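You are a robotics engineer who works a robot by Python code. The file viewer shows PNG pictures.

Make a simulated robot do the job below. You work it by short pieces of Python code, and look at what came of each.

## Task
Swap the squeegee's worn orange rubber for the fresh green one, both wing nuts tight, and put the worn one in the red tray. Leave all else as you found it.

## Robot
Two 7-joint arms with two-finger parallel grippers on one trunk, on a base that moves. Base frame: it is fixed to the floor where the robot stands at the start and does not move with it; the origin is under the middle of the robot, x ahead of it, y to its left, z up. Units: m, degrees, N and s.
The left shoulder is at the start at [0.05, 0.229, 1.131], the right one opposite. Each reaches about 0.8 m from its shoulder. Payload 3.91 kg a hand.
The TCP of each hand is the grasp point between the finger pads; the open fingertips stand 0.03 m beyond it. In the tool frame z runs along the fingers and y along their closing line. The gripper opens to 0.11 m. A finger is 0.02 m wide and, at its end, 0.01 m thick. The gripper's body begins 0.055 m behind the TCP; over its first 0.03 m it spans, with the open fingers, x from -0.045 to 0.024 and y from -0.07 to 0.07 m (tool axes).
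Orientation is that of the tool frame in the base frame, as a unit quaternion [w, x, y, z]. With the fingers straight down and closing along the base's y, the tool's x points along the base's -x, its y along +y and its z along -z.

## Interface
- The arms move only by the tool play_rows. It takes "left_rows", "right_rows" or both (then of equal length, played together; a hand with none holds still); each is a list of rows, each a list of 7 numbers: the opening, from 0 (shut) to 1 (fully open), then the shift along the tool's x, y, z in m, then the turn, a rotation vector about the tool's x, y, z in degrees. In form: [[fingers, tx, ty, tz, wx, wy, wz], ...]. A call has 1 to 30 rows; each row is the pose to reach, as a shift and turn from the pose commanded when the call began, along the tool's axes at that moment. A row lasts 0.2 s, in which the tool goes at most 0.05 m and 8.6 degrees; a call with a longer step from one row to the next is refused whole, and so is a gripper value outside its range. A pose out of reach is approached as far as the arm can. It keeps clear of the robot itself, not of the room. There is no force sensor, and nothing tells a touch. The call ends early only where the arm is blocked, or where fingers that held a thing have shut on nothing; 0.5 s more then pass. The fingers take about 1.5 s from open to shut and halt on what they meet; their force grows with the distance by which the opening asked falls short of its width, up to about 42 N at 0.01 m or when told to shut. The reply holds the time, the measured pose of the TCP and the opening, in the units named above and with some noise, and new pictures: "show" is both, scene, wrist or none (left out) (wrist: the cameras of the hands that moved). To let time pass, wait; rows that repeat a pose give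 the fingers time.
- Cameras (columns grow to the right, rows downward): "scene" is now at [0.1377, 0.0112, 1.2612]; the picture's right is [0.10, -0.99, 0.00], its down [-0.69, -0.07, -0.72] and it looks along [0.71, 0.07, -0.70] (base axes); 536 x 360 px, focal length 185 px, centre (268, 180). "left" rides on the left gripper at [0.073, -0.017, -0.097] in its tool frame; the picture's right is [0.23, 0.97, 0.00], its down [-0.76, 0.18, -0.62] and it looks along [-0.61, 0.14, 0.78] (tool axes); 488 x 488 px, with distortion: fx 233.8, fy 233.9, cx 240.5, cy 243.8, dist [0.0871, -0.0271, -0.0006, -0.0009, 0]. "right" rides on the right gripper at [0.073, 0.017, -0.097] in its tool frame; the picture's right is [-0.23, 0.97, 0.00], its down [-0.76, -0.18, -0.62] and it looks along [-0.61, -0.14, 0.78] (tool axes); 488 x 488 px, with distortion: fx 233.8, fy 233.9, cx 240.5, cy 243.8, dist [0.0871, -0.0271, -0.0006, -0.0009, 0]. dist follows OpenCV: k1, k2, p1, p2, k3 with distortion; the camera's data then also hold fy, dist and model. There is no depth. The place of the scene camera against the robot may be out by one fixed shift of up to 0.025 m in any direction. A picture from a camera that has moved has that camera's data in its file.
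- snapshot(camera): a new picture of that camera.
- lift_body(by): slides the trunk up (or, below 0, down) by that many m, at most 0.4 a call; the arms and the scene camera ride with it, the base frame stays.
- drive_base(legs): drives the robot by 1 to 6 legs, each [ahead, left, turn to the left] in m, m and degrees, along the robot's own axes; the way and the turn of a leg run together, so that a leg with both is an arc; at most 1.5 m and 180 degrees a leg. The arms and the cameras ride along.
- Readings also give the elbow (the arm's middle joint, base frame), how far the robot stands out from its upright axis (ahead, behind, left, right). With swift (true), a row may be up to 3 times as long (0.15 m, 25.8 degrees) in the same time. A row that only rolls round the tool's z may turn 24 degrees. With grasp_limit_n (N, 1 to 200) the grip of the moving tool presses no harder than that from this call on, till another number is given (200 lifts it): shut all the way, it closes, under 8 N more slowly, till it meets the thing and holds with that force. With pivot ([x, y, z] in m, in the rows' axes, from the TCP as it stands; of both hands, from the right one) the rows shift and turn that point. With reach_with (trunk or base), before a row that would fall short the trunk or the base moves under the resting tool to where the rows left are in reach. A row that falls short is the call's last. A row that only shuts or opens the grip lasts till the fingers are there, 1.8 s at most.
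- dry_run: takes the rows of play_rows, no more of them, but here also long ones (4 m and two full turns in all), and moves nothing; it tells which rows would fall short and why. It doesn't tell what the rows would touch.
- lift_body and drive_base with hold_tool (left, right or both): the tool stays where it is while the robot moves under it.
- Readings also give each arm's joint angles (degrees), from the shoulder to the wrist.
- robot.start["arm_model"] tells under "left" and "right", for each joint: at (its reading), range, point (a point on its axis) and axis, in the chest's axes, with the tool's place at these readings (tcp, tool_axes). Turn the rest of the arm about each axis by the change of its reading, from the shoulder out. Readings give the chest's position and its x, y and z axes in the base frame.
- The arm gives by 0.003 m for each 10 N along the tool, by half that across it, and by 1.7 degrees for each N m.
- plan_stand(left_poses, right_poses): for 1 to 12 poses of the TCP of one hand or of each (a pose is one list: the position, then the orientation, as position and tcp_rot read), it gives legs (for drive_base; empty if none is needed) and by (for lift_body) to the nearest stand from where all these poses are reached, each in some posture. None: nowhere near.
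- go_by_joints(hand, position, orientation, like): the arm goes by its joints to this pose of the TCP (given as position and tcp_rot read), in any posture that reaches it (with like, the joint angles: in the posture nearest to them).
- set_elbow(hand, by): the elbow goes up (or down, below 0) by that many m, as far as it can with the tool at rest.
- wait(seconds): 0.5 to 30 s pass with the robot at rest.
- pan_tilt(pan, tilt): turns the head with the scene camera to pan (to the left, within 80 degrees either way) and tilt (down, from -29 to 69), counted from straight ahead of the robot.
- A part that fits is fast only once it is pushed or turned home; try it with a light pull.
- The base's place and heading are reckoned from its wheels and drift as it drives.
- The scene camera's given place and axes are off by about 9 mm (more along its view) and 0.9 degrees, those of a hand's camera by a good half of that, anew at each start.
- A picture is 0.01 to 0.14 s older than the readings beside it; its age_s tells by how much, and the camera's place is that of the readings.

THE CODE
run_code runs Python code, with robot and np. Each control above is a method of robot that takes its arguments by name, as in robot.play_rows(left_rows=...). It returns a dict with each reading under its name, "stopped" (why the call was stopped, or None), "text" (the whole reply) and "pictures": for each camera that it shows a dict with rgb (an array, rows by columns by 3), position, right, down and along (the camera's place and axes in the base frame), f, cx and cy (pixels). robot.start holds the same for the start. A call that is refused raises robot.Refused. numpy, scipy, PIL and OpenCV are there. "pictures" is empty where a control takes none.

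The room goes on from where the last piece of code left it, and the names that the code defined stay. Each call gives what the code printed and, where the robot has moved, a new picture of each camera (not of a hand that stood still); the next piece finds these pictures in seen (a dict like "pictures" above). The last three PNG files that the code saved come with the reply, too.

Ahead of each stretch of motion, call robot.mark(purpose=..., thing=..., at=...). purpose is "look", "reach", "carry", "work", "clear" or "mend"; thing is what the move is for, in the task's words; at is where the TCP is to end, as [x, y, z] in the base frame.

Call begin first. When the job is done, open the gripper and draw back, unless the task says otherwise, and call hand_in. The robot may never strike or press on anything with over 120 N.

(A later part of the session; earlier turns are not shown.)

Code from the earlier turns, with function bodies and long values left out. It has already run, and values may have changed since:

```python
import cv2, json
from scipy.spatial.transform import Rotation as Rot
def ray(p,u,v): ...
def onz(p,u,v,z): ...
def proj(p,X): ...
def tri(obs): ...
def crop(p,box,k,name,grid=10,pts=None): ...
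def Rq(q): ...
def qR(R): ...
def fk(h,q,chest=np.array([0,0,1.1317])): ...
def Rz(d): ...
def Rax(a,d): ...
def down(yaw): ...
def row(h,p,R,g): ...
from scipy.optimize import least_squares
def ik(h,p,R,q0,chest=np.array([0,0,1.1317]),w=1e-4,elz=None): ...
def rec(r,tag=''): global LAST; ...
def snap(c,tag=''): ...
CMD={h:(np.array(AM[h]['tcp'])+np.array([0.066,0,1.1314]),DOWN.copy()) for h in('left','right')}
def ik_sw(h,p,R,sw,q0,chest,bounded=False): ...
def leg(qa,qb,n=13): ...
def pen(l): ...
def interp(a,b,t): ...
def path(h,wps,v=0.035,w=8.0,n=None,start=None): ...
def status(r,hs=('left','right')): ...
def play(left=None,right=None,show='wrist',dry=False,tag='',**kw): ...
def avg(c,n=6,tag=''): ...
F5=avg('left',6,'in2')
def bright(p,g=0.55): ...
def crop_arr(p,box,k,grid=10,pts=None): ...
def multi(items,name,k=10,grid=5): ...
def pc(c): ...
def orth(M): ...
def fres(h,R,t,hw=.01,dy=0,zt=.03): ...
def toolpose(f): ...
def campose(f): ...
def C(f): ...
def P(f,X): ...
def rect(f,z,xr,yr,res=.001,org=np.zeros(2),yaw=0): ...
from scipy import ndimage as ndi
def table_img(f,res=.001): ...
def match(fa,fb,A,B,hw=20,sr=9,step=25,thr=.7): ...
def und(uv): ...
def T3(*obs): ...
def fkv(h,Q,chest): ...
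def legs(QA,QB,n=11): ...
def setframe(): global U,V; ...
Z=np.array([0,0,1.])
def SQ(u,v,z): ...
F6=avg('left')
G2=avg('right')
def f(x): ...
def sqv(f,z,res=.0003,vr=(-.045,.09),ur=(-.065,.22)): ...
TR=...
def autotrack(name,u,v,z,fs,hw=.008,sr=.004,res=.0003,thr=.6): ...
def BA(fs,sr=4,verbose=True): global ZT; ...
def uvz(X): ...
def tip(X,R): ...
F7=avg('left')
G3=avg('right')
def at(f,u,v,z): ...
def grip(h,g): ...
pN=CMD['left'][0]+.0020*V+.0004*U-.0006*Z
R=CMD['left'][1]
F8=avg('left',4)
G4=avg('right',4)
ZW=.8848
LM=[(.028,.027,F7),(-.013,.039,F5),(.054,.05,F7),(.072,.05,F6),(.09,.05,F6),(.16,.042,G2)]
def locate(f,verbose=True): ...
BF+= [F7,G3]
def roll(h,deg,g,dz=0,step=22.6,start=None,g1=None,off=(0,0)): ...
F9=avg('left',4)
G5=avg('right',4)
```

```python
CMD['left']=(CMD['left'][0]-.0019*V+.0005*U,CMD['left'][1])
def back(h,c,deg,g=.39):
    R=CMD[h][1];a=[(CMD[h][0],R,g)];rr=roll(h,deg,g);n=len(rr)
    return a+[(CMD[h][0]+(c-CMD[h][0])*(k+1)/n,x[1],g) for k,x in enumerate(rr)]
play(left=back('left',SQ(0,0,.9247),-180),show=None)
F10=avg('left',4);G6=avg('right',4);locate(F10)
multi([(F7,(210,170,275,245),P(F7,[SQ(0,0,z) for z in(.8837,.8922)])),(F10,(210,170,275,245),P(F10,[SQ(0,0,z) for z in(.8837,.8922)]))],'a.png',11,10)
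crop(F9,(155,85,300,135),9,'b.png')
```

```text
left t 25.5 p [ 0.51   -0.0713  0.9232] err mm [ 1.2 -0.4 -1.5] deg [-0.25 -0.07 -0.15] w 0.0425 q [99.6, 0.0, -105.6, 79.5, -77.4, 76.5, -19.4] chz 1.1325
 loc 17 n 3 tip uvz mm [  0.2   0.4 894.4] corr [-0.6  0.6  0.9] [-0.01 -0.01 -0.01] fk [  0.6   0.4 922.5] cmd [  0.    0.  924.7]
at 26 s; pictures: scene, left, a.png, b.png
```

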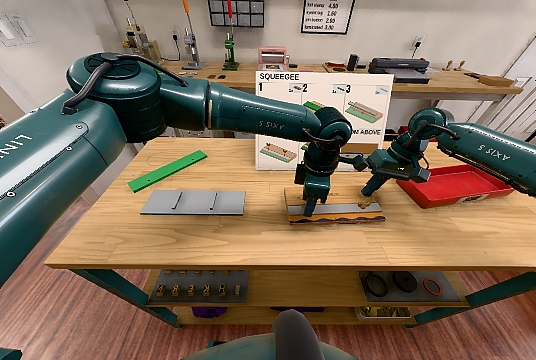

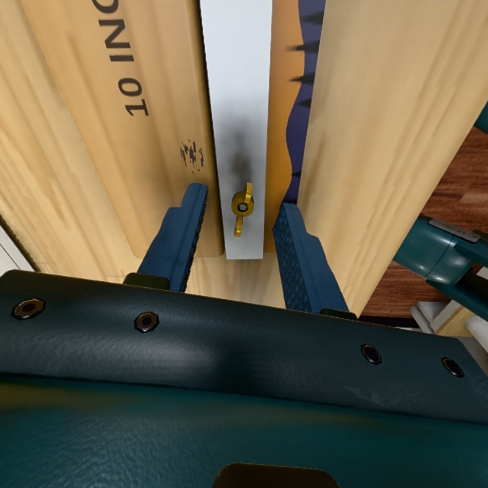

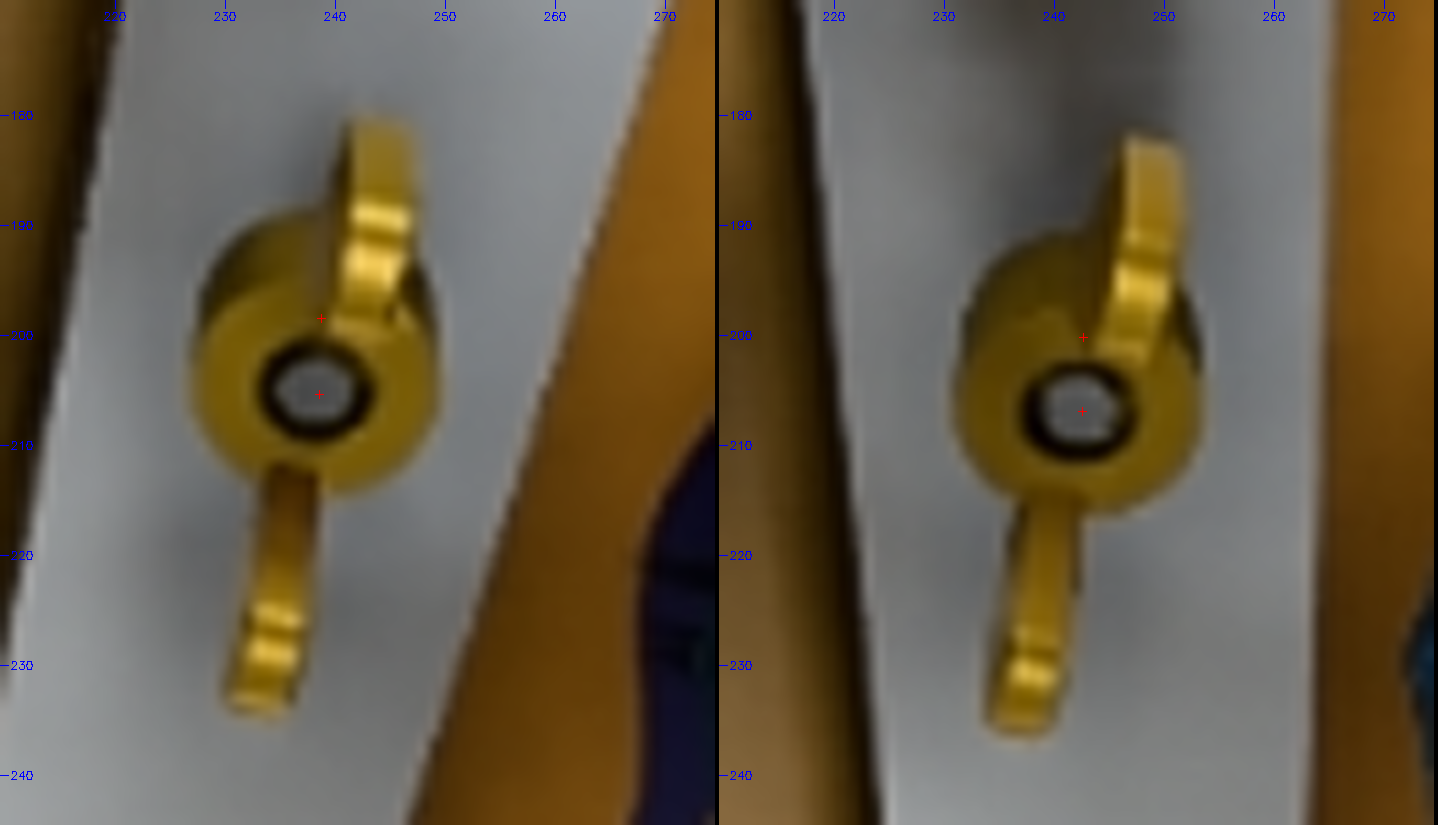

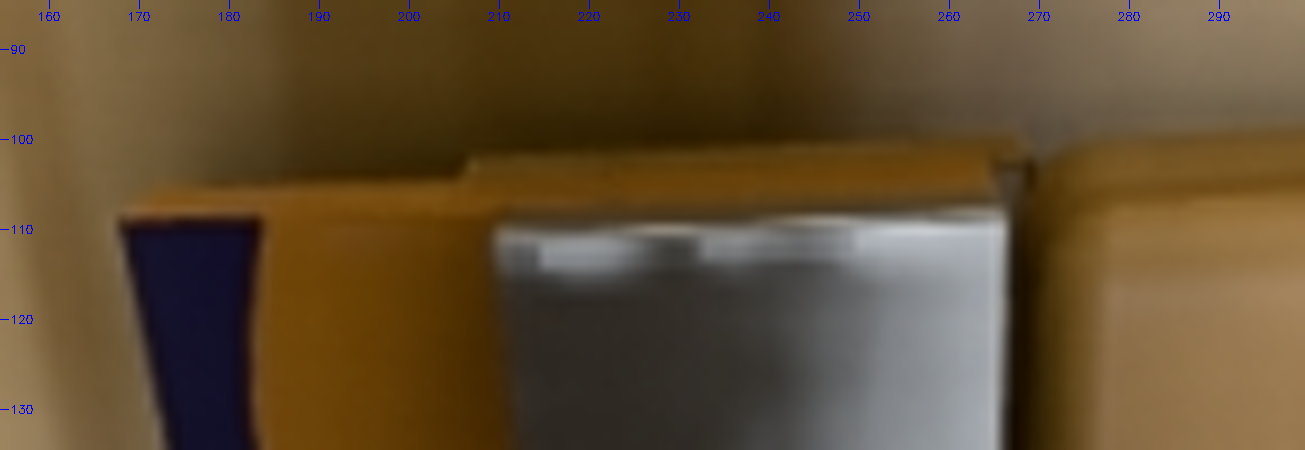

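```python
def zapp(f,u0,pt=None):
    o,_=campose(f);t,R=toolpose(f)
    d=(t+R[:,2]*.03-o) if pt is None else ray(C(f),*pt)[1]
    S=SQ(u0,0,0);k=((S-o)[:2]@d[:2])/(d[:2]@d[:2]);return round((o+k*d)[2]*1e3,2)
print([zapp(f,0) for f in (F7,F8,F9,F10)],zapp(F7,0,(238.2,204.9)),zapp(F10,0,(242.2,206.9)))
play(left=grip('left',0)+roll('left',180,0,dz=.0018),show=None)
F11=avg('left',4);locate(F11);print(zapp(F11,0))
crop(F11,(185,160,295,250),8,'a.png',10)
```

```text
[np.float64(895.8), np.float64(891.75), np.float64(892.97), np.float64(893.98)] 891.69 892.15
left t 28.4 p [ 0.51   -0.0717  0.9244] err mm [ 1.2 -0.8 -2.1] deg [ 0.25  0.07 -0.06] w 0.0024 q [111.9, -5.6, -121.6, 79.2, -59.1, 64.2, 155.4] chz 1.1323
 loc 19 n 4 tip uvz mm [  0.8  -0.  894.9] corr [0.  0.2 0.1] [-0.   -0.    0.03] fk [  0.7   0.1 923.4] cmd [  0.    0.  926.5]
896.2
at 28 s; pictures: scene, left, a.png
```

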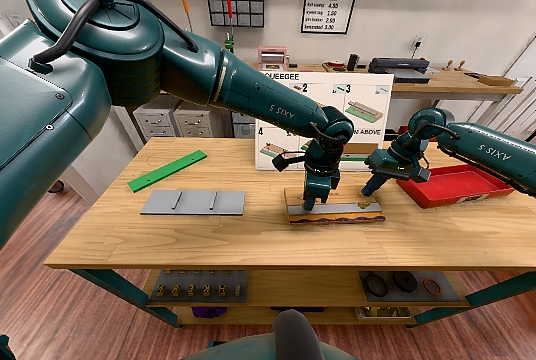

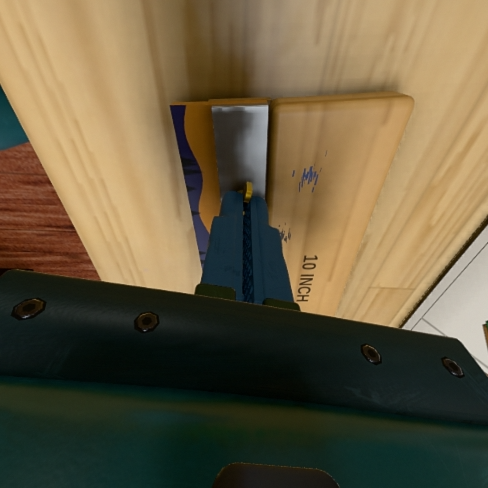

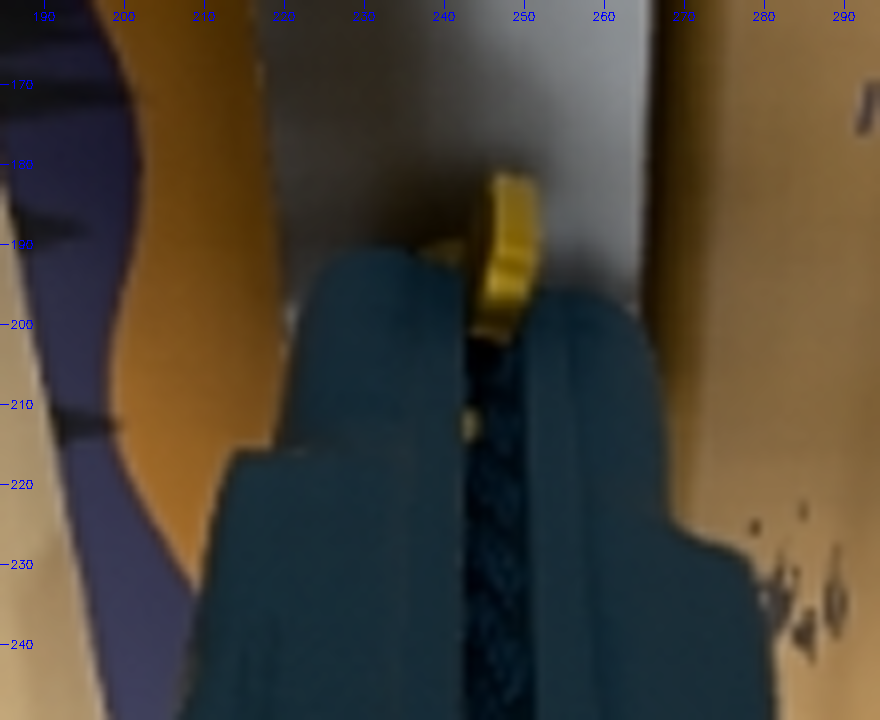

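```python
def nutz(f,u0,pt,r=.0168):
    o,d=ray(C(f),*pt);t,R=toolpose(f);n=R[:,0].copy();n[2]=0
    k=((SQ(u0,0,0)-o)@n+r)/(d@n);return round((o+k*d)[2]*1e3,2)
for f,pt in ((F7,(244.5,180.2)),(F8,(248.3,184)),(F9,(248.3,183.5)),(F10,(249,182)),(F11,(248.8,181.2))): print(f['id'],nutz(f,0,pt))
```

```text
11 893.67
13 893.55
15 894.23
17 893.7
19 895.29
at 28 s; pictures: none, as the robot has not moved
```

```python
def wingpt(f):
    im=f['rgb'].astype(float);c=249 if f['cam']=='left' else 226
    y=(im[...,0]+im[...,1]-2*im[...,2])
    best=None
    pr=y[172:192,c-1:c+2].mean(1);d=np.diff(pr);i=d.argmax();w=np.clip(d[max(i-2,0):i+3],0,None)
    return (c,172+.5+(w*np.arange(max(i-2,0),max(i-2,0)+len(w))).sum()/w.sum())
for f in (F8,F9,F10,F11): print(f['id'],wingpt(f),nutz(f,0,wingpt(f)))
CMD['left']=(CMD['left'][0]+.0004*U,CMD['left'][1])
def cycle(h,u0,z,dz=.002,deg=180):
    play(**{h:back(h,SQ(u0,0,z),-180)},show=None)
    a=avg(h,4);locate(a);print('  open',wingpt(a),nutz(a,u0,wingpt(a)))
    play(**{h:grip(h,0)+roll(h,deg,0,dz=dz)},show=None)
    b=avg(h,4);locate(b);print('  end',wingpt(b),nutz(b,u0,wingpt(b)))
    multi([(f,(205,165,275,245),P(f,[SQ(u0,0,z) for z in(.8837,.8922)])) for f in(a,b)],'a.png',10,10)
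    return a,b
F12,F13=cycle('left',0,.9252)
```

```text
13 (249, np.float64(184.7258064516129)) 894.27
15 (249, np.float64(184.63785046728972)) 895.47
17 (249, np.float64(182.7115768463074)) 894.63
19 (249, np.float64(181.76511627906976)) 895.96
left t 31.3 p [ 0.5083 -0.0707  0.9235] err mm [-0.5  0.2 -1.7] deg [-0.09 -0.08 -0.47] w 0.0425 q [99.7, 0.2, -105.5, 79.7, -77.4, 76.6, -19.6] chz 1.1321
 loc 20 n 3 tip uvz mm [ -1.1   0.8 895.2] corr [0.6 0.7 1. ] [-0.03 -0.03  0.35] fk [ -0.3   0.6 923.7] cmd [  0.    0.  925.2]
  open (249, np.float64(180.8747276688453)) 896.35
left t 34.1 p [ 0.5106 -0.0715  0.9256] err mm [ 1.8 -0.6 -1.6] deg [-0.32  0.02  0.1 ] w 0.0023 q [112.4, -5.5, -121.9, 79.4, -58.5, 63.7, 155.0] chz 1.1312
 loc 21 n 4 tip uvz mm [  1.7  -0.2 895.9] corr [-1.2 -0.8  0.4] [ 0.01 -0.   -0.28] fk [  0.5   0.7 925.3] cmd [  0.    0.  927.2]
  end (249, np.float64(179.82418952618454)) 896.61
at 34 s; pictures: scene, a.png
```

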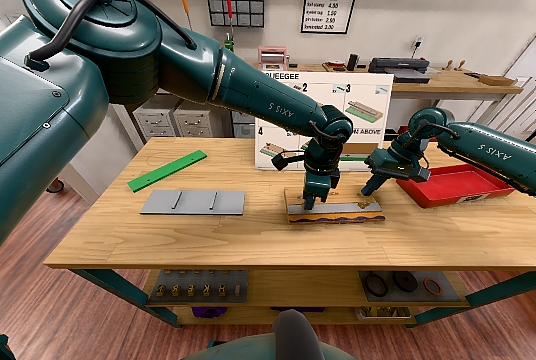

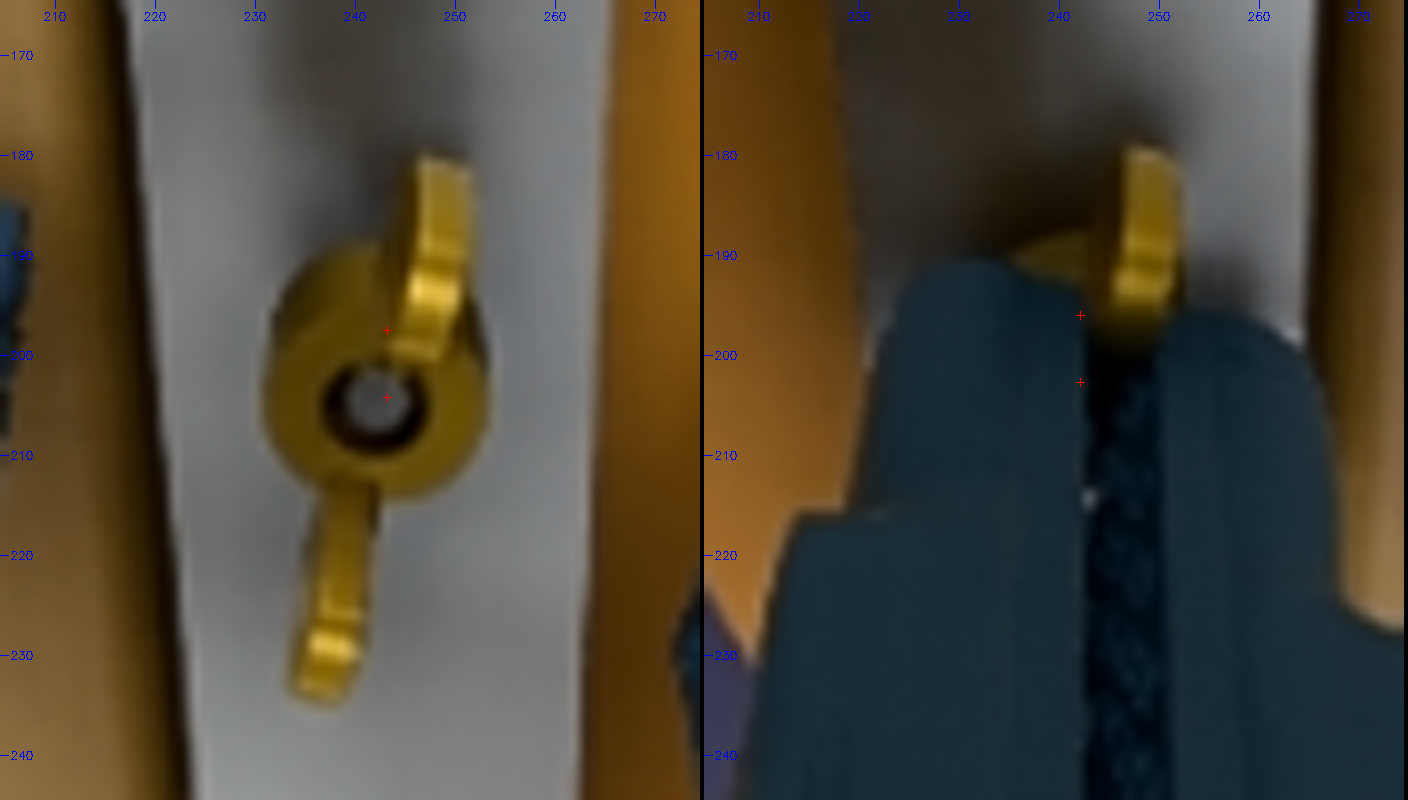

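```python
def wingpt(f):
    im=f['rgb'].astype(float);c=249 if f['cam']=='left' else 226
    y=(im[...,0]+im[...,1]-2*im[...,2])/(im.sum(2)+30)
    pr=y[170:192,c-1:c+2].mean(1);m=(np.median(pr[:5])+pr.max())/2;i=np.argmax(pr>m)
    return (c,round(float(170+i-1+(m-pr[i-1])/(pr[i]-pr[i-1])),2))
for f in (F8,F9,F10,F11,F12,F13): print(f['id'],wingpt(f),nutz(f,0,wingpt(f)))
F14,F15=cycle('left',0,.9260,dz=.0025)
```

```text
13 (249, 185.5) 895.25
15 (249, 185.25) 896.24
17 (249, 183.72) 895.93
19 (249, 182.36) 896.73
20 (249, 182.2) 898.04
21 (249, 180.95) 898.04
left t 37.0 p [ 0.51   -0.0711  0.9265] err mm [ 1.2 -0.2  0.5] deg [ 0.08 -0.09 -0.47] w 0.0425 q [99.9, -0.1, -105.6, 79.3, -77.2, 76.8, -19.6] chz 1.1324
 loc 22 n 3 tip uvz mm [ -0.1  -0.1 896.2] corr [-1.9  0.  -0.3] [-0.02 -0.02  0.36] fk [  0.4   1.3 924.7] cmd [  0.   0. 926.]
  open (249, 183.97) 898.33
left t 39.6 p [ 0.5108 -0.0715  0.9271] err mm [ 2.  -0.6 -1.4] deg [ 0.07 -0.25 -0.15] w 0.0024 q [112.0, -5.0, -121.1, 79.7, -59.7, 64.3, 155.6] chz 1.1321
 loc 23 n 4 tip uvz mm [  0.4  -0.  897.1] corr [-1.1  0.3 -0.1] [ 0.03  0.01 -0.49] fk [ -0.5   0.9 926.1] cmd [  0.    0.  928.5]
  end (249, 182.54) 898.23
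at 40 s; pictures: scene, a.png
```

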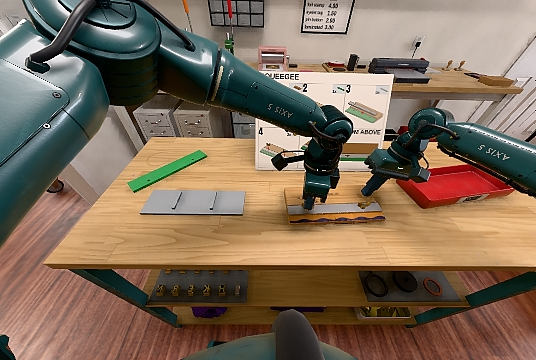

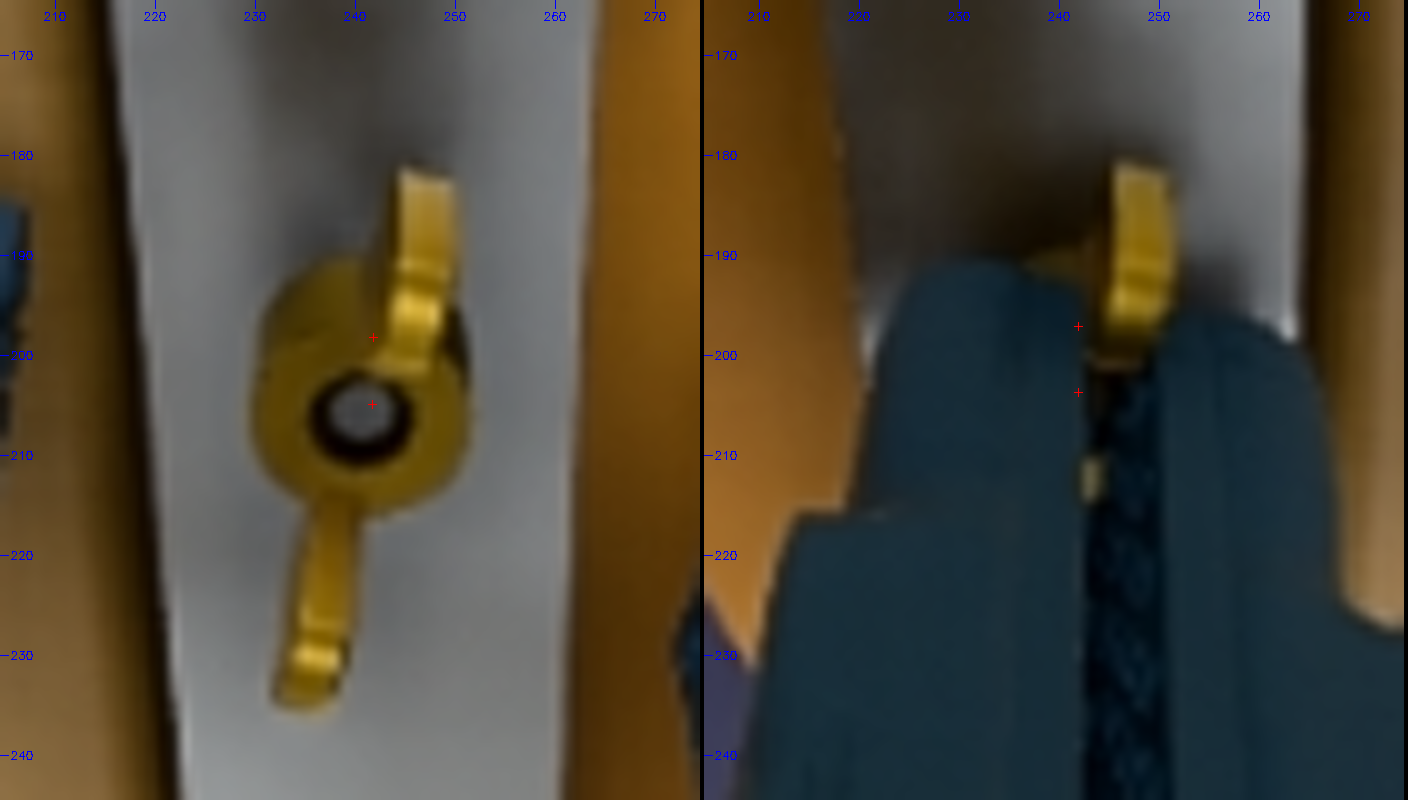

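```python
def align(a,b,poly):
    m=np.zeros((488,488),np.uint8)
    for p_ in poly: cv2.fillPoly(m,[np.array(p_,np.int32)],1)
    def pre(f):
        g=np.log(f['rgb'][...,2].astype(np.float32)*.5+f['rgb'][...,1]*.5+10).astype(np.float32);return cv2.GaussianBlur(g,(0,0),1.2)-cv2.GaussianBlur(g,(0,0),4)
    X=np.array([SQ(u,v,.8843) for u in(-.04,.06) for v in(-.01,.06)])
    H=cv2.getPerspectiveTransform(P(b,X).astype(np.float32),P(a,X).astype(np.float32)).astype(np.float32)
    cc,H=cv2.findTransformECC(pre(b),pre(a),H,cv2.MOTION_HOMOGRAPHY,(3,200,1e-7),m,1)
    g=dict(a);g['rgb']=cv2.warpPerspective(b['rgb'],H,(488,488),flags=cv2.INTER_CUBIC);return g,cc
po=[[(70,0),(272,0),(268,170),(110,178)],[(213,240),(268,240),(268,264),(213,264)]]
al=[F10]+[align(F10,f,po)[0] for f in(F12,F14)]
multi([(f,(220,172,270,265)) for f in al],'a.png',10,5)
po=[[(205,104),(400,104),(340,305),(302,300),(288,220),(268,175),(212,175)]]
al=[F9]+[align(F9,f,po)[0] for f in(F11,F13,F15)]
multi([(f,(235,170,272,215)) for f in al],'b.png',10,5)
```

```text
at 40 s; pictures: a.png, b.png
```

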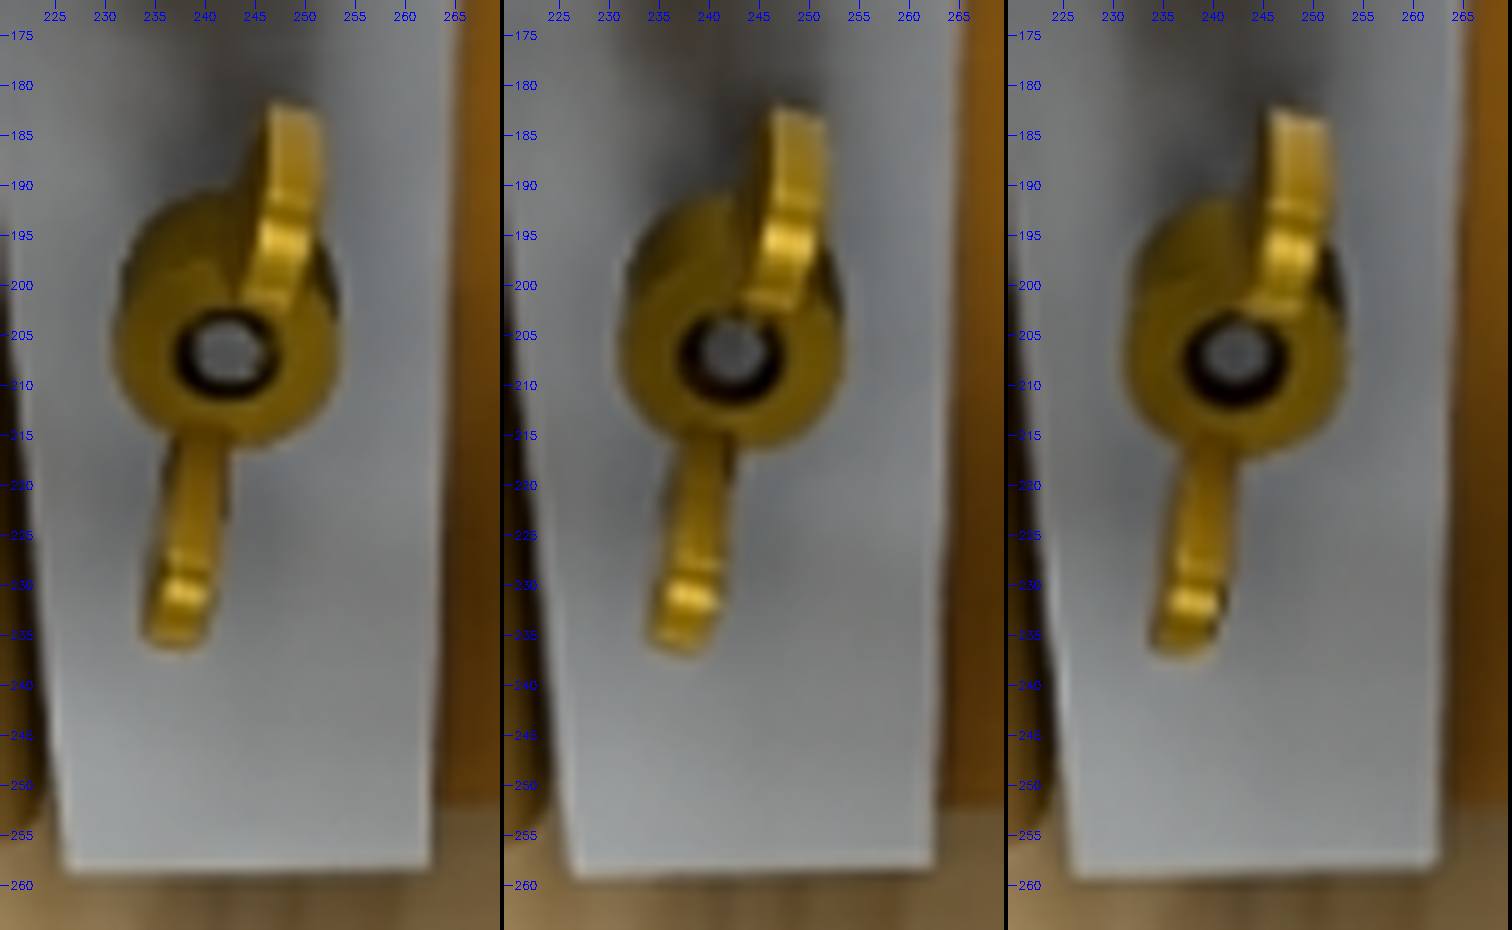

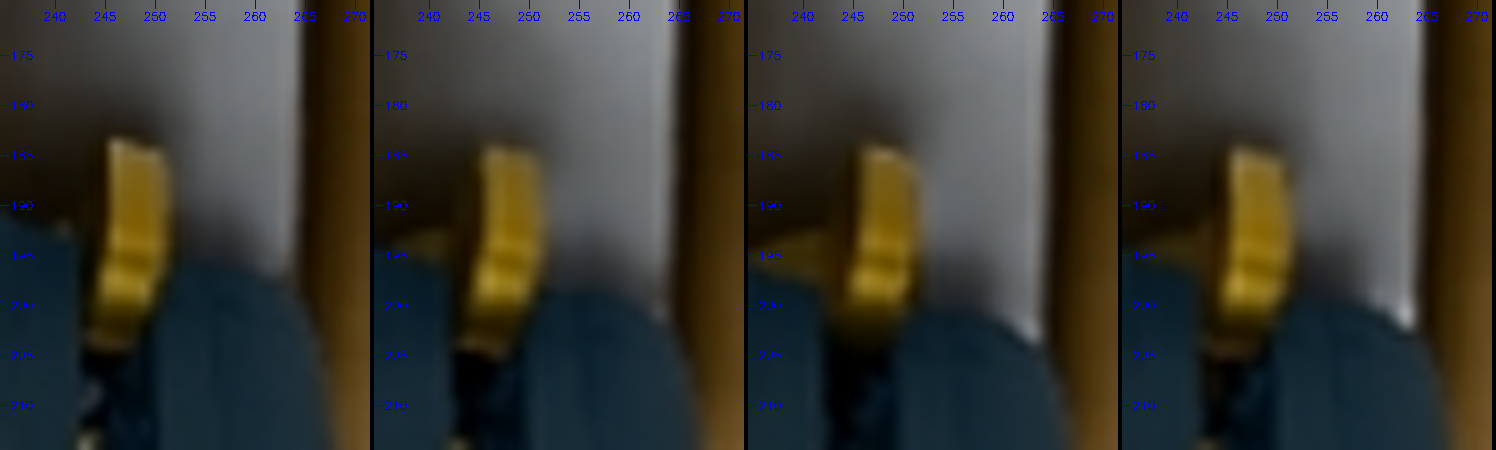

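```python
POE=[[(205,104),(400,104),(340,305),(302,300),(288,220),(268,175),(212,175)]]
def rise(ref,f,po,box):
    g,cc=align(ref,f,po);x0,y0,x1,y1=box
    up=lambda a:cv2.resize(a.astype(np.float32),None,fx=8,fy=8,interpolation=cv2.INTER_CUBIC)
    c=cv2.matchTemplate(up(g['rgb'][y0-3:y1+10,x0-3:x1+3]),up(ref['rgb'][y0:y1,x0:x1]),cv2.TM_CCOEFF_NORMED)
    i,j=np.unravel_index(c.argmax(),c.shape);return round((i/8-3)/.74,2),round(float(c.max()),2),g
BX=(242,180,255,198)
for f in(F11,F13,F15): print(rise(F9,f,POE,BX)[:2])
nL=4;ENDS=[F9,F11,F13,F15];prev=rise(F9,F15,POE,BX)[0]
for k in range(2):
    a,b=cycle('left',0,.9234+.0004*nL,dz=.0026);nL+=1;ENDS.append(b)
    z,c,g=rise(F9,b,POE,BX);print('STROKE',nL,'rise',z,c,'expected',.4*(nL-1))
    if z-prev>1.3: break
    prev=z
multi([(align(F9,f,POE)[0],(235,170,272,215)) for f in ENDS[-4:]],'b.png',10,5)
```

```text
(np.float64(1.18), 0.94)
(np.float64(1.01), 0.87)
(np.float64(1.52), 0.97)
left t 42.5 p [ 0.5104 -0.0691  0.9261] err mm [1.6 1.8 1.1] deg [-0.16  0.01 -0.64] w 0.0424 q [99.6, 0.2, -105.3, 79.6, -77.5, 76.9, -19.6] chz 1.1324
 loc 24 n 3 tip uvz mm [ -0.8  -0.1 895.8] corr [-0.5 -0.3 -0.4] [-0.01 -0.01  0.18] fk [ -0.4   0.8 924.1] cmd [  0.   0. 925.]
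  open (249, 182.77) 898.18
left t 45.4 p [ 0.5084 -0.0714  0.9252] err mm [-0.4 -0.5 -2.4] deg [ 0.08 -0.09  0.17] w 0.0023 q [112.0, -5.3, -121.2, 79.4, -59.4, 64.4, 155.6] chz 1.131
 loc 25 n 4 tip uvz mm [  0.7  -0.  896.2] corr [ 0.2 -0.4  0.7] [-0.02 -0.01 -0.05] fk [  0.5   0.4 925.8] cmd [  0.    0.  927.6]
  end (249, 182.82) 898.37
STROKE 5 rise 2.7 0.94 expected 1.6
left t 48.3 p [ 0.5115 -0.0716  0.9249] err mm [ 2.7 -0.7 -0.5] deg [ 0.    0.   -0.47] w 0.0422 q [99.3, 0.0, -105.2, 79.2, -77.7, 77.1, -19.8] chz 1.1328
 loc 26 n 3 tip uvz mm [ -0.4   0.8 895.2] corr [-0.4  0.8  0. ] [-0.01 -0.01  0.19] fk [  0.3   1.3 922.9] cmd [  0.    0.  925.4]
  open (249, 183.84) 898.5
left t 51.2 p [ 0.5092 -0.0716  0.9244] err mm [ 0.4 -0.7 -3.6] deg [-0.16  0.01  0.01] w 0.0025 q [111.1, -4.7, -120.1, 79.5, -60.8, 65.1, 156.1] chz 1.1309
 loc 27 n 4 tip uvz mm [  1.1  -0.1 896.1] corr [-0.7 -0.1  0.5] [ 0.01 -0.   -0.42] fk [  0.3   0.3 925.3] cmd [  0.   0. 928.]
  end (249, 182.57) 898.98
STROKE 6 rise 2.87 0.96 expected 2.0
at 51 s; pictures: scene, a.png, b.png
```

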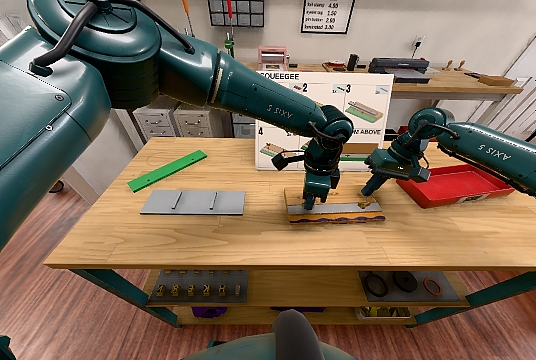

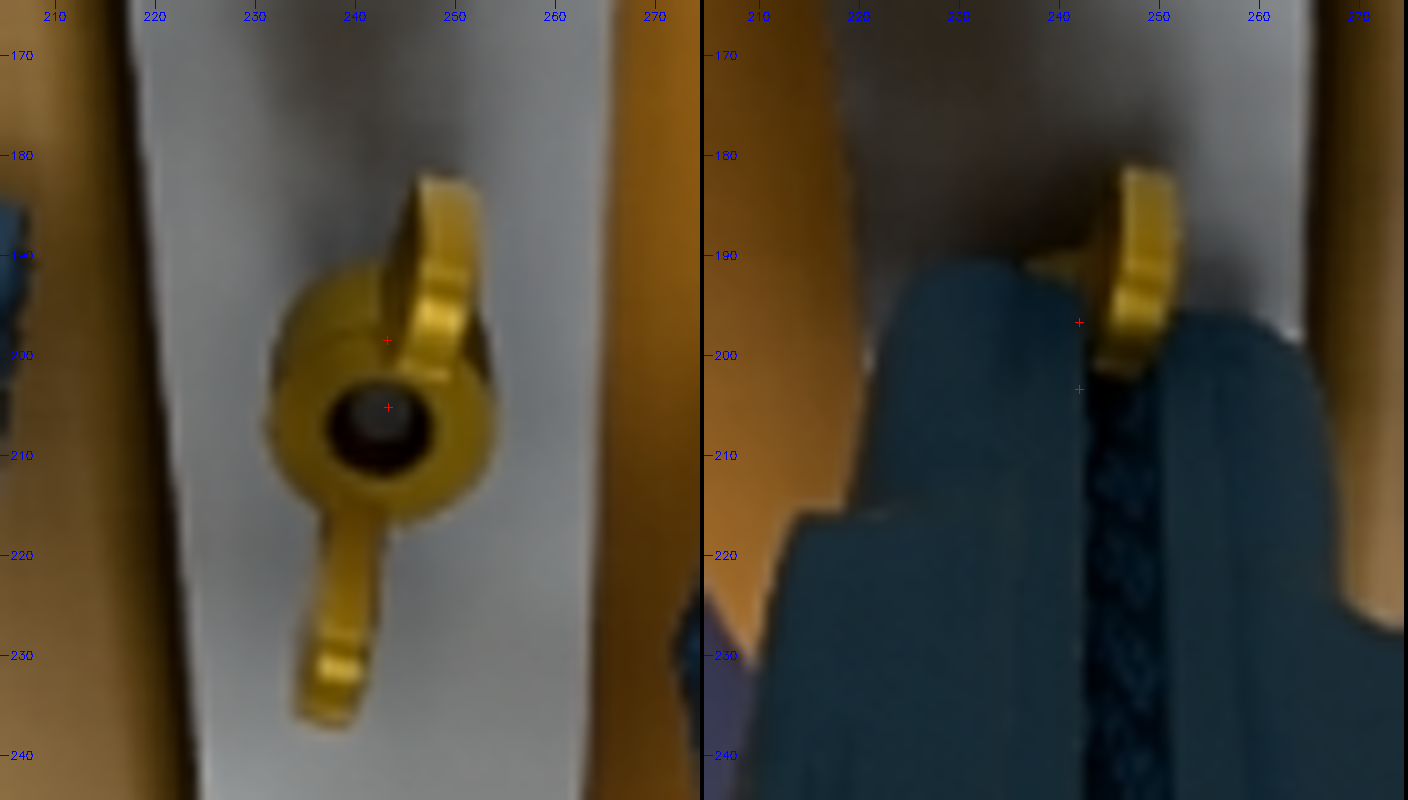

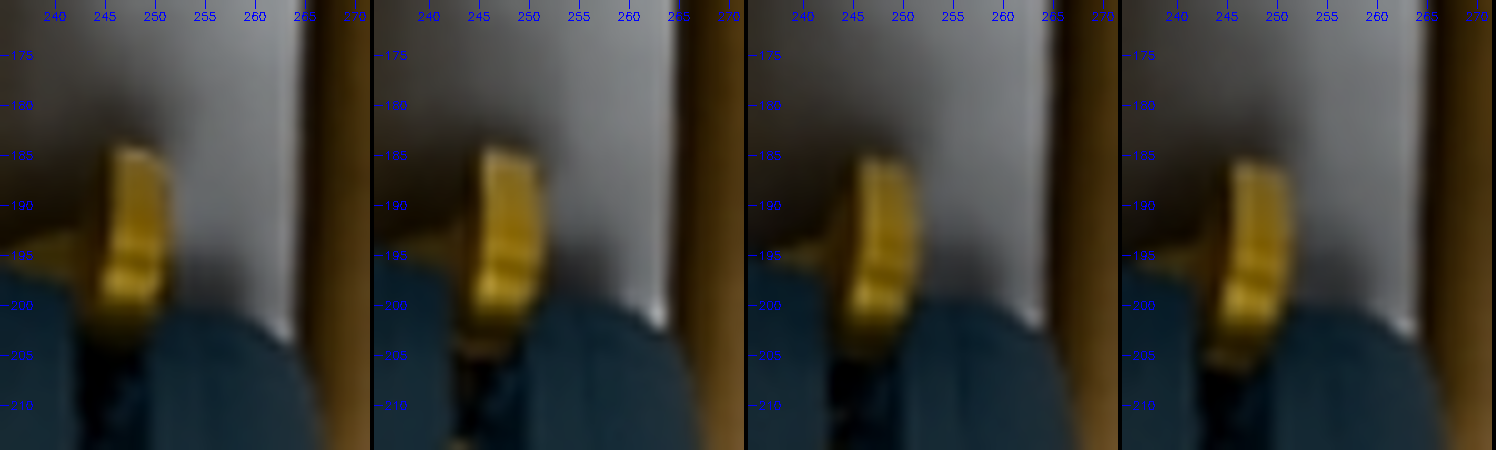

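```python
def more(n):
    global nL,prev
    for k in range(n):
        a,b=cycle('left',0,.9232+.0005*nL,dz=.003);nL+=1;ENDS.append(b)
        z,c,g=rise(F9,b,POE,BX);lag=(toolpose(b)[0][2]-CMD['left'][0][2])*1e3
        print('STROKE',nL,'rise',z,c,'expected',.5*(nL-1),'lag',lag)
        if z-.5*(nL-1)>1.2 or lag>-1.0: break
    multi([(align(F9,f,POE)[0],(235,170,272,215)) for f in ENDS[-4:]],'b.png',10,5)
more(2)
```

```text
left t 53.9 p [ 0.5094 -0.0698  0.9273] err mm [0.6 1.1 1.1] deg [-0.25 -0.07 -0.31] w 0.0424 q [99.4, 0.5, -104.6, 79.8, -78.0, 77.4, -19.4] chz 1.1312
 loc 28 n 3 tip uvz mm [ -1.    0.1 897.1] corr [-0.5  0.1  0.3] [-0.01 -0.01  0.16] fk [ -0.8   1.1 926.4] cmd [  0.    0.  926.2]
  open (249, 182.18) 899.35
left t 56.7 p [ 0.5104 -0.0717  0.9288] err mm [ 1.6 -0.8 -0.4] deg [ 0.23 -0.26 -0.15] w 0.0022 q [110.6, -4.6, -119.3, 79.1, -61.8, 66.0, 156.1] chz 1.1313
 loc 29 n 4 tip uvz mm [  0.8  -0.1 897.7] corr [-1.9  0.6 -0.4] [0.01 0.01 0.03] fk [  1.    1.7 926.5] cmd [  0.    0.  929.2]
  end (249, 182.13) 899.33
STROKE 7 rise 2.36 0.93 expected 3.0 lag -1.4604894255748624
left t 59.6 p [ 0.5098 -0.0707  0.9255] err mm [ 1.   0.2 -1.2] deg [-0.18 -0.32 -0.39] w 0.0424 q [98.9, 0.5, -104.1, 79.9, -78.6, 77.8, -19.1] chz 1.131
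 loc 30 n 3 tip uvz mm [ -0.8  -1.6 896.9] corr [-2.7  0.4  0. ] [-0.02 -0.01  0.25] fk [ -0.3  -0.2 925.5] cmd [  0.    0.  926.7]
  open (249, 183.27) 899.05
left t 62.5 p [ 0.5098 -0.0716  0.9278] err mm [ 1.  -0.7 -1.9] deg [ 0.08 -0.09 -0.15] w 0.0022 q [111.3, -4.7, -119.9, 79.3, -60.6, 65.5, 155.8] chz 1.1313
 loc 31 n 4 tip uvz mm [  1.   -0.2 898. ] corr [-0.1 -0.1  0.4] [ 0.01 -0.   -0.36] fk [  0.6   0.8 928. ] cmd [  0.    0.  929.7]
  end (249, 182.32) 900.43
STROKE 8 rise 2.87 0.95 expected 3.5 lag -1.6549736459156028
at 62 s; pictures: scene, a.png, b.png
```

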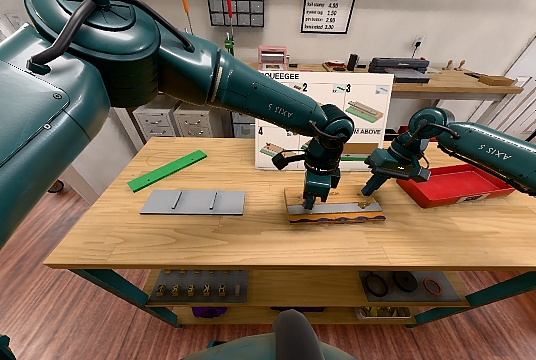

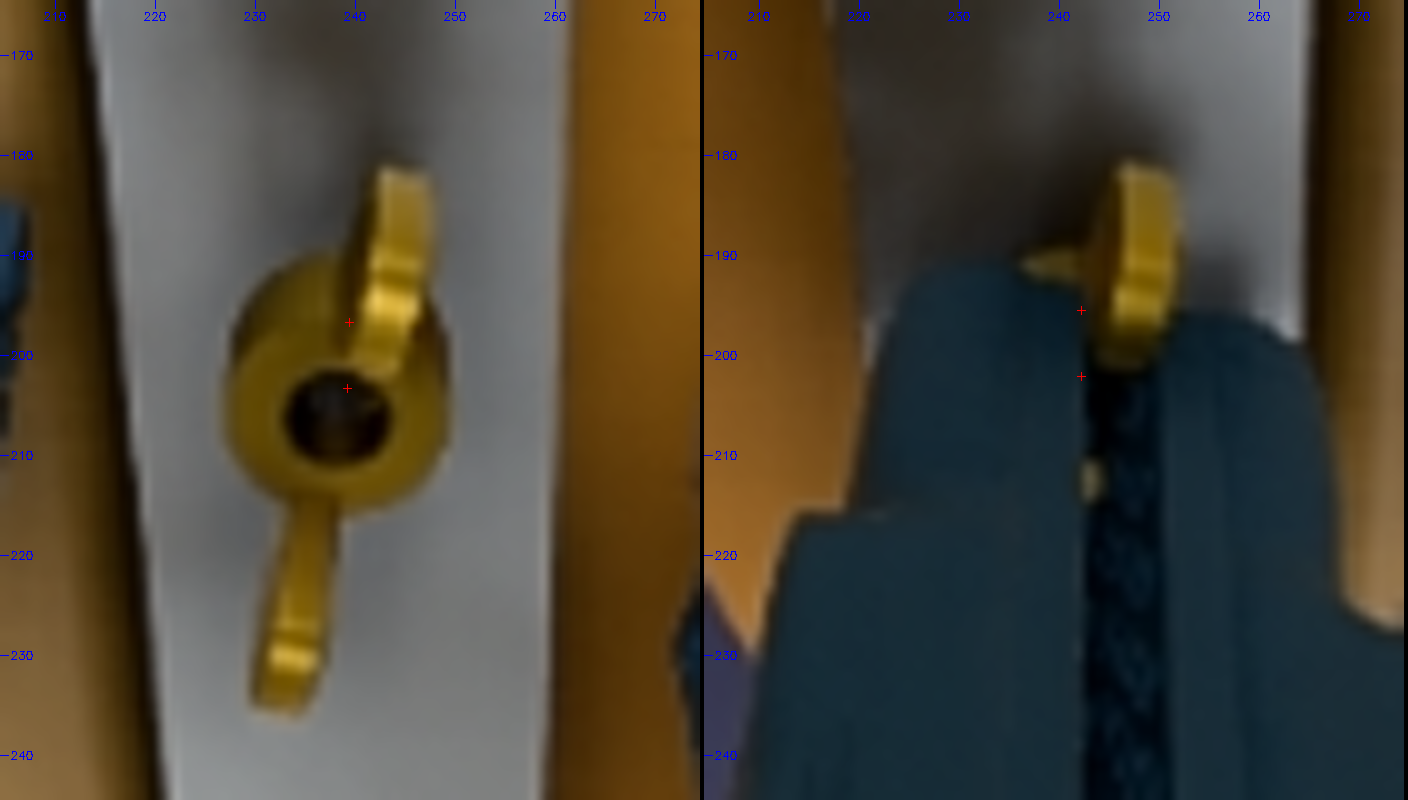

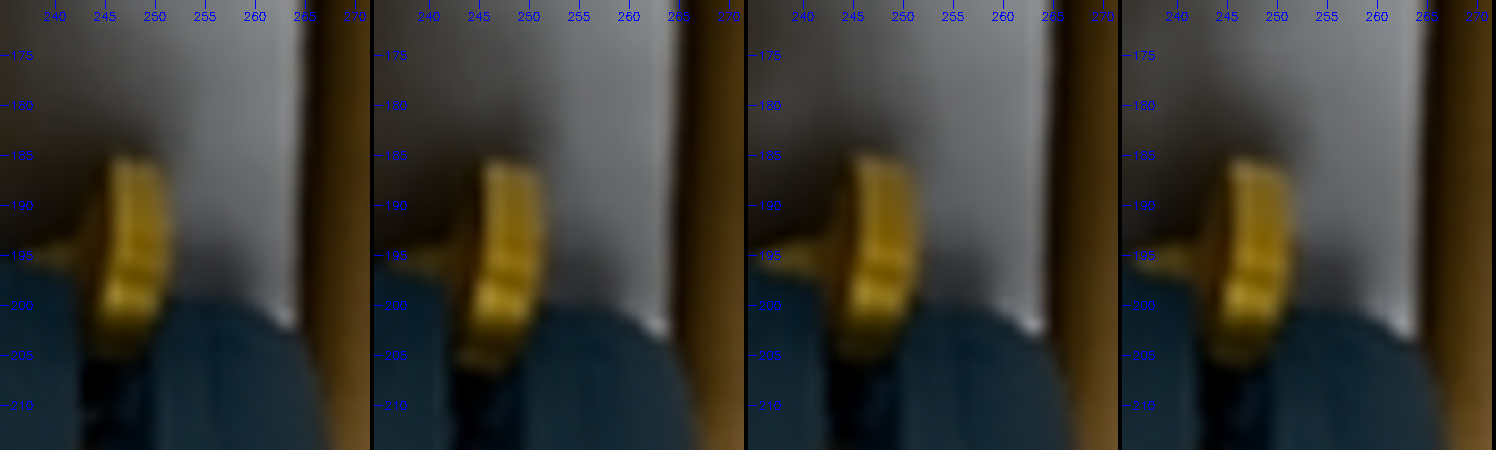

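```python
def dense(ref,f,polys,z=.8846,step=1):
    """pose of f from photometric alignment with ref over polygons (ref pixels) lying in plane z"""
    m=np.zeros((488,488),np.uint8)
    for p_ in polys: cv2.fillPoly(m,[np.array(p_,np.int32)],1)
    def pre(f):
        g=np.log(cv2.cvtColor(f['rgb'],cv2.COLOR_RGB2GRAY).astype(np.float32)+15);return cv2.GaussianBlur(g,(0,0),1.1)-cv2.GaussianBlur(g,(0,0),3)
    A,B=pre(ref),pre(f);gm=np.hypot(*np.gradient(A))
    vv,uu=np.nonzero((m>0)&(gm>np.percentile(gm[m>0],70)))
    o,R=campose(ref);d=und(np.c_[uu,vv])@R.T;X=o+d*((z-o[2])/d[:,2:]);a=A[vv,uu]
    t0,R0_=toolpose(f);Bs=ndi.spline_filter(B)
    def g(x):
        f['fix']=(t0+x[3:6],Rot.from_rotvec(x[:3]).as_matrix()@R0_);uv=P(f,X)
        b=ndi.map_coordinates(Bs,[uv[:,1],uv[:,0]],order=3,prefilter=False,mode='nearest')
        return np.concatenate([(b*(1+x[6]*100)-a)/.015,x[:3]/[.002,.002,.01],x[3:6]/.003])
    s_=least_squares(g,np.zeros(7),x_scale=.001,diff_step=None,loss='soft_l1');g(s_.x);return s_.x
def tmatch(ref,f,box,sr=8):
    x0,y0,x1,y1=box
    up=lambda a:cv2.resize(a.astype(np.float32),None,fx=10,fy=10,interpolation=cv2.INTER_CUBIC)
    c=cv2.matchTemplate(up(f['rgb'][y0-sr:y1+sr,x0-sr:x1+sr]),up(ref['rgb'][y0:y1,x0:x1]),cv2.TM_CCOEFF_NORMED)
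    i,j=np.unravel_index(c.argmax(),c.shape);return np.array([j/10-sr,i/10-sr])
PW=[[(274,90),(418,88),(348,300),(304,300),(296,220),(274,190)]]
def endrise(f):
    dense(F9,f,PW);d=tmatch(F9,f,BX);t,R=toolpose(f)
    z=nutz(f,0,np.array([248.3,183.5])+d)-nutz(F9,0,(248.3,183.5))
    print(f['id'],'rise',round(z,2),'wing shift',d,'tip',(uvz(t+R[:,2]*.03)*1e3).round(1),'cmd',f['cmd'][0][2]-.03);return z
for f in ENDS[1:]: endrise(f)
```

```text
19 rise 0.97 wing shift [ 0.7 -2.2] tip [  0.7  -0.2 894.9] cmd 0.8965
21 rise 1.6 wing shift [ 1.  -4.2] tip [  1.4  -0.4 896.5] cmd 0.8972
23 rise 1.99 wing shift [ 0.2 -2.5] tip [  0.2   0.  897.3] cmd 0.8985
25 rise 2.29 wing shift [ 0.7 -1.8] tip [  0.5  -0.1 896.1] cmd 0.8976000000000001
27 rise 3.0 wing shift [ 0.8 -2.3] tip [  0.8  -0.2 896.8] cmd 0.898
29 rise 3.52 wing shift [ 0.7 -2.6] tip [  0.8  -0.2 897.6] cmd 0.8992
31 rise 4.12 wing shift [ 0.8 -2.5] tip [  0.9  -0.1 898. ] cmd 0.8996999999999999
at 62 s; pictures: none, as the robot has not moved
```

```python
import io,contextlib
def quiet(fn,*a,**k):
    b=io.StringIO()
    try:
        with contextlib.redirect_stdout(b): return fn(*a,**k)
    except Exception: print(b.getvalue());raise
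def more(n):
    global nL
    for k in range(n):
        a,b=quiet(cycle,'left',0,.9230+.0005*nL,dz=.003);nL+=1;ENDS.append(b)
        print('STROKE',nL,'w',b['w'],'open tip',(uvz(a['fix'][0])*1e3).round(1),'expected',.5*nL,end=' ');z=endrise(b)
        if abs(z-.5*nL)>.8 or not .0015<b['w']<.0035: break
more(5)
```

```text
STROKE 9 w 0.0022 open tip [  0.4  -0.  928.1] expected 4.5 33 rise 5.17 wing shift [ 0.3 -1.8] tip [ -0.3  -0.2 900.6] cmd 0.9
STROKE 10 w 0.0023 open tip [ -1.2   0.4 927.8] expected 5.0 35 rise 5.48 wing shift [ 0.1 -1.8] tip [ -0.3   0.2 901.2] cmd 0.9005
STROKE 11 w 0.0024 open tip [ -0.9  -0.2 927.9] expected 5.5 37 rise 5.61 wing shift [ 0.6 -3.2] tip [  0.5  -0.1 901.5] cmd 0.901
STROKE 12 w 0.0024 open tip [ -1.1   0.4 928. ] expected 6.0 39 rise 6.54 wing shift [ 0.7 -3.7] tip [  0.6  -0.2 902.6] cmd 0.9015
STROKE 13 w 0.0022 open tip [  0.1   0.2 929.7] expected 6.5 41 rise 5.79 wing shift [ 0.5 -4. ] tip [  0.1  -0.5 903.1] cmd 0.902
at 92 s; pictures: scene, left, a.png
```

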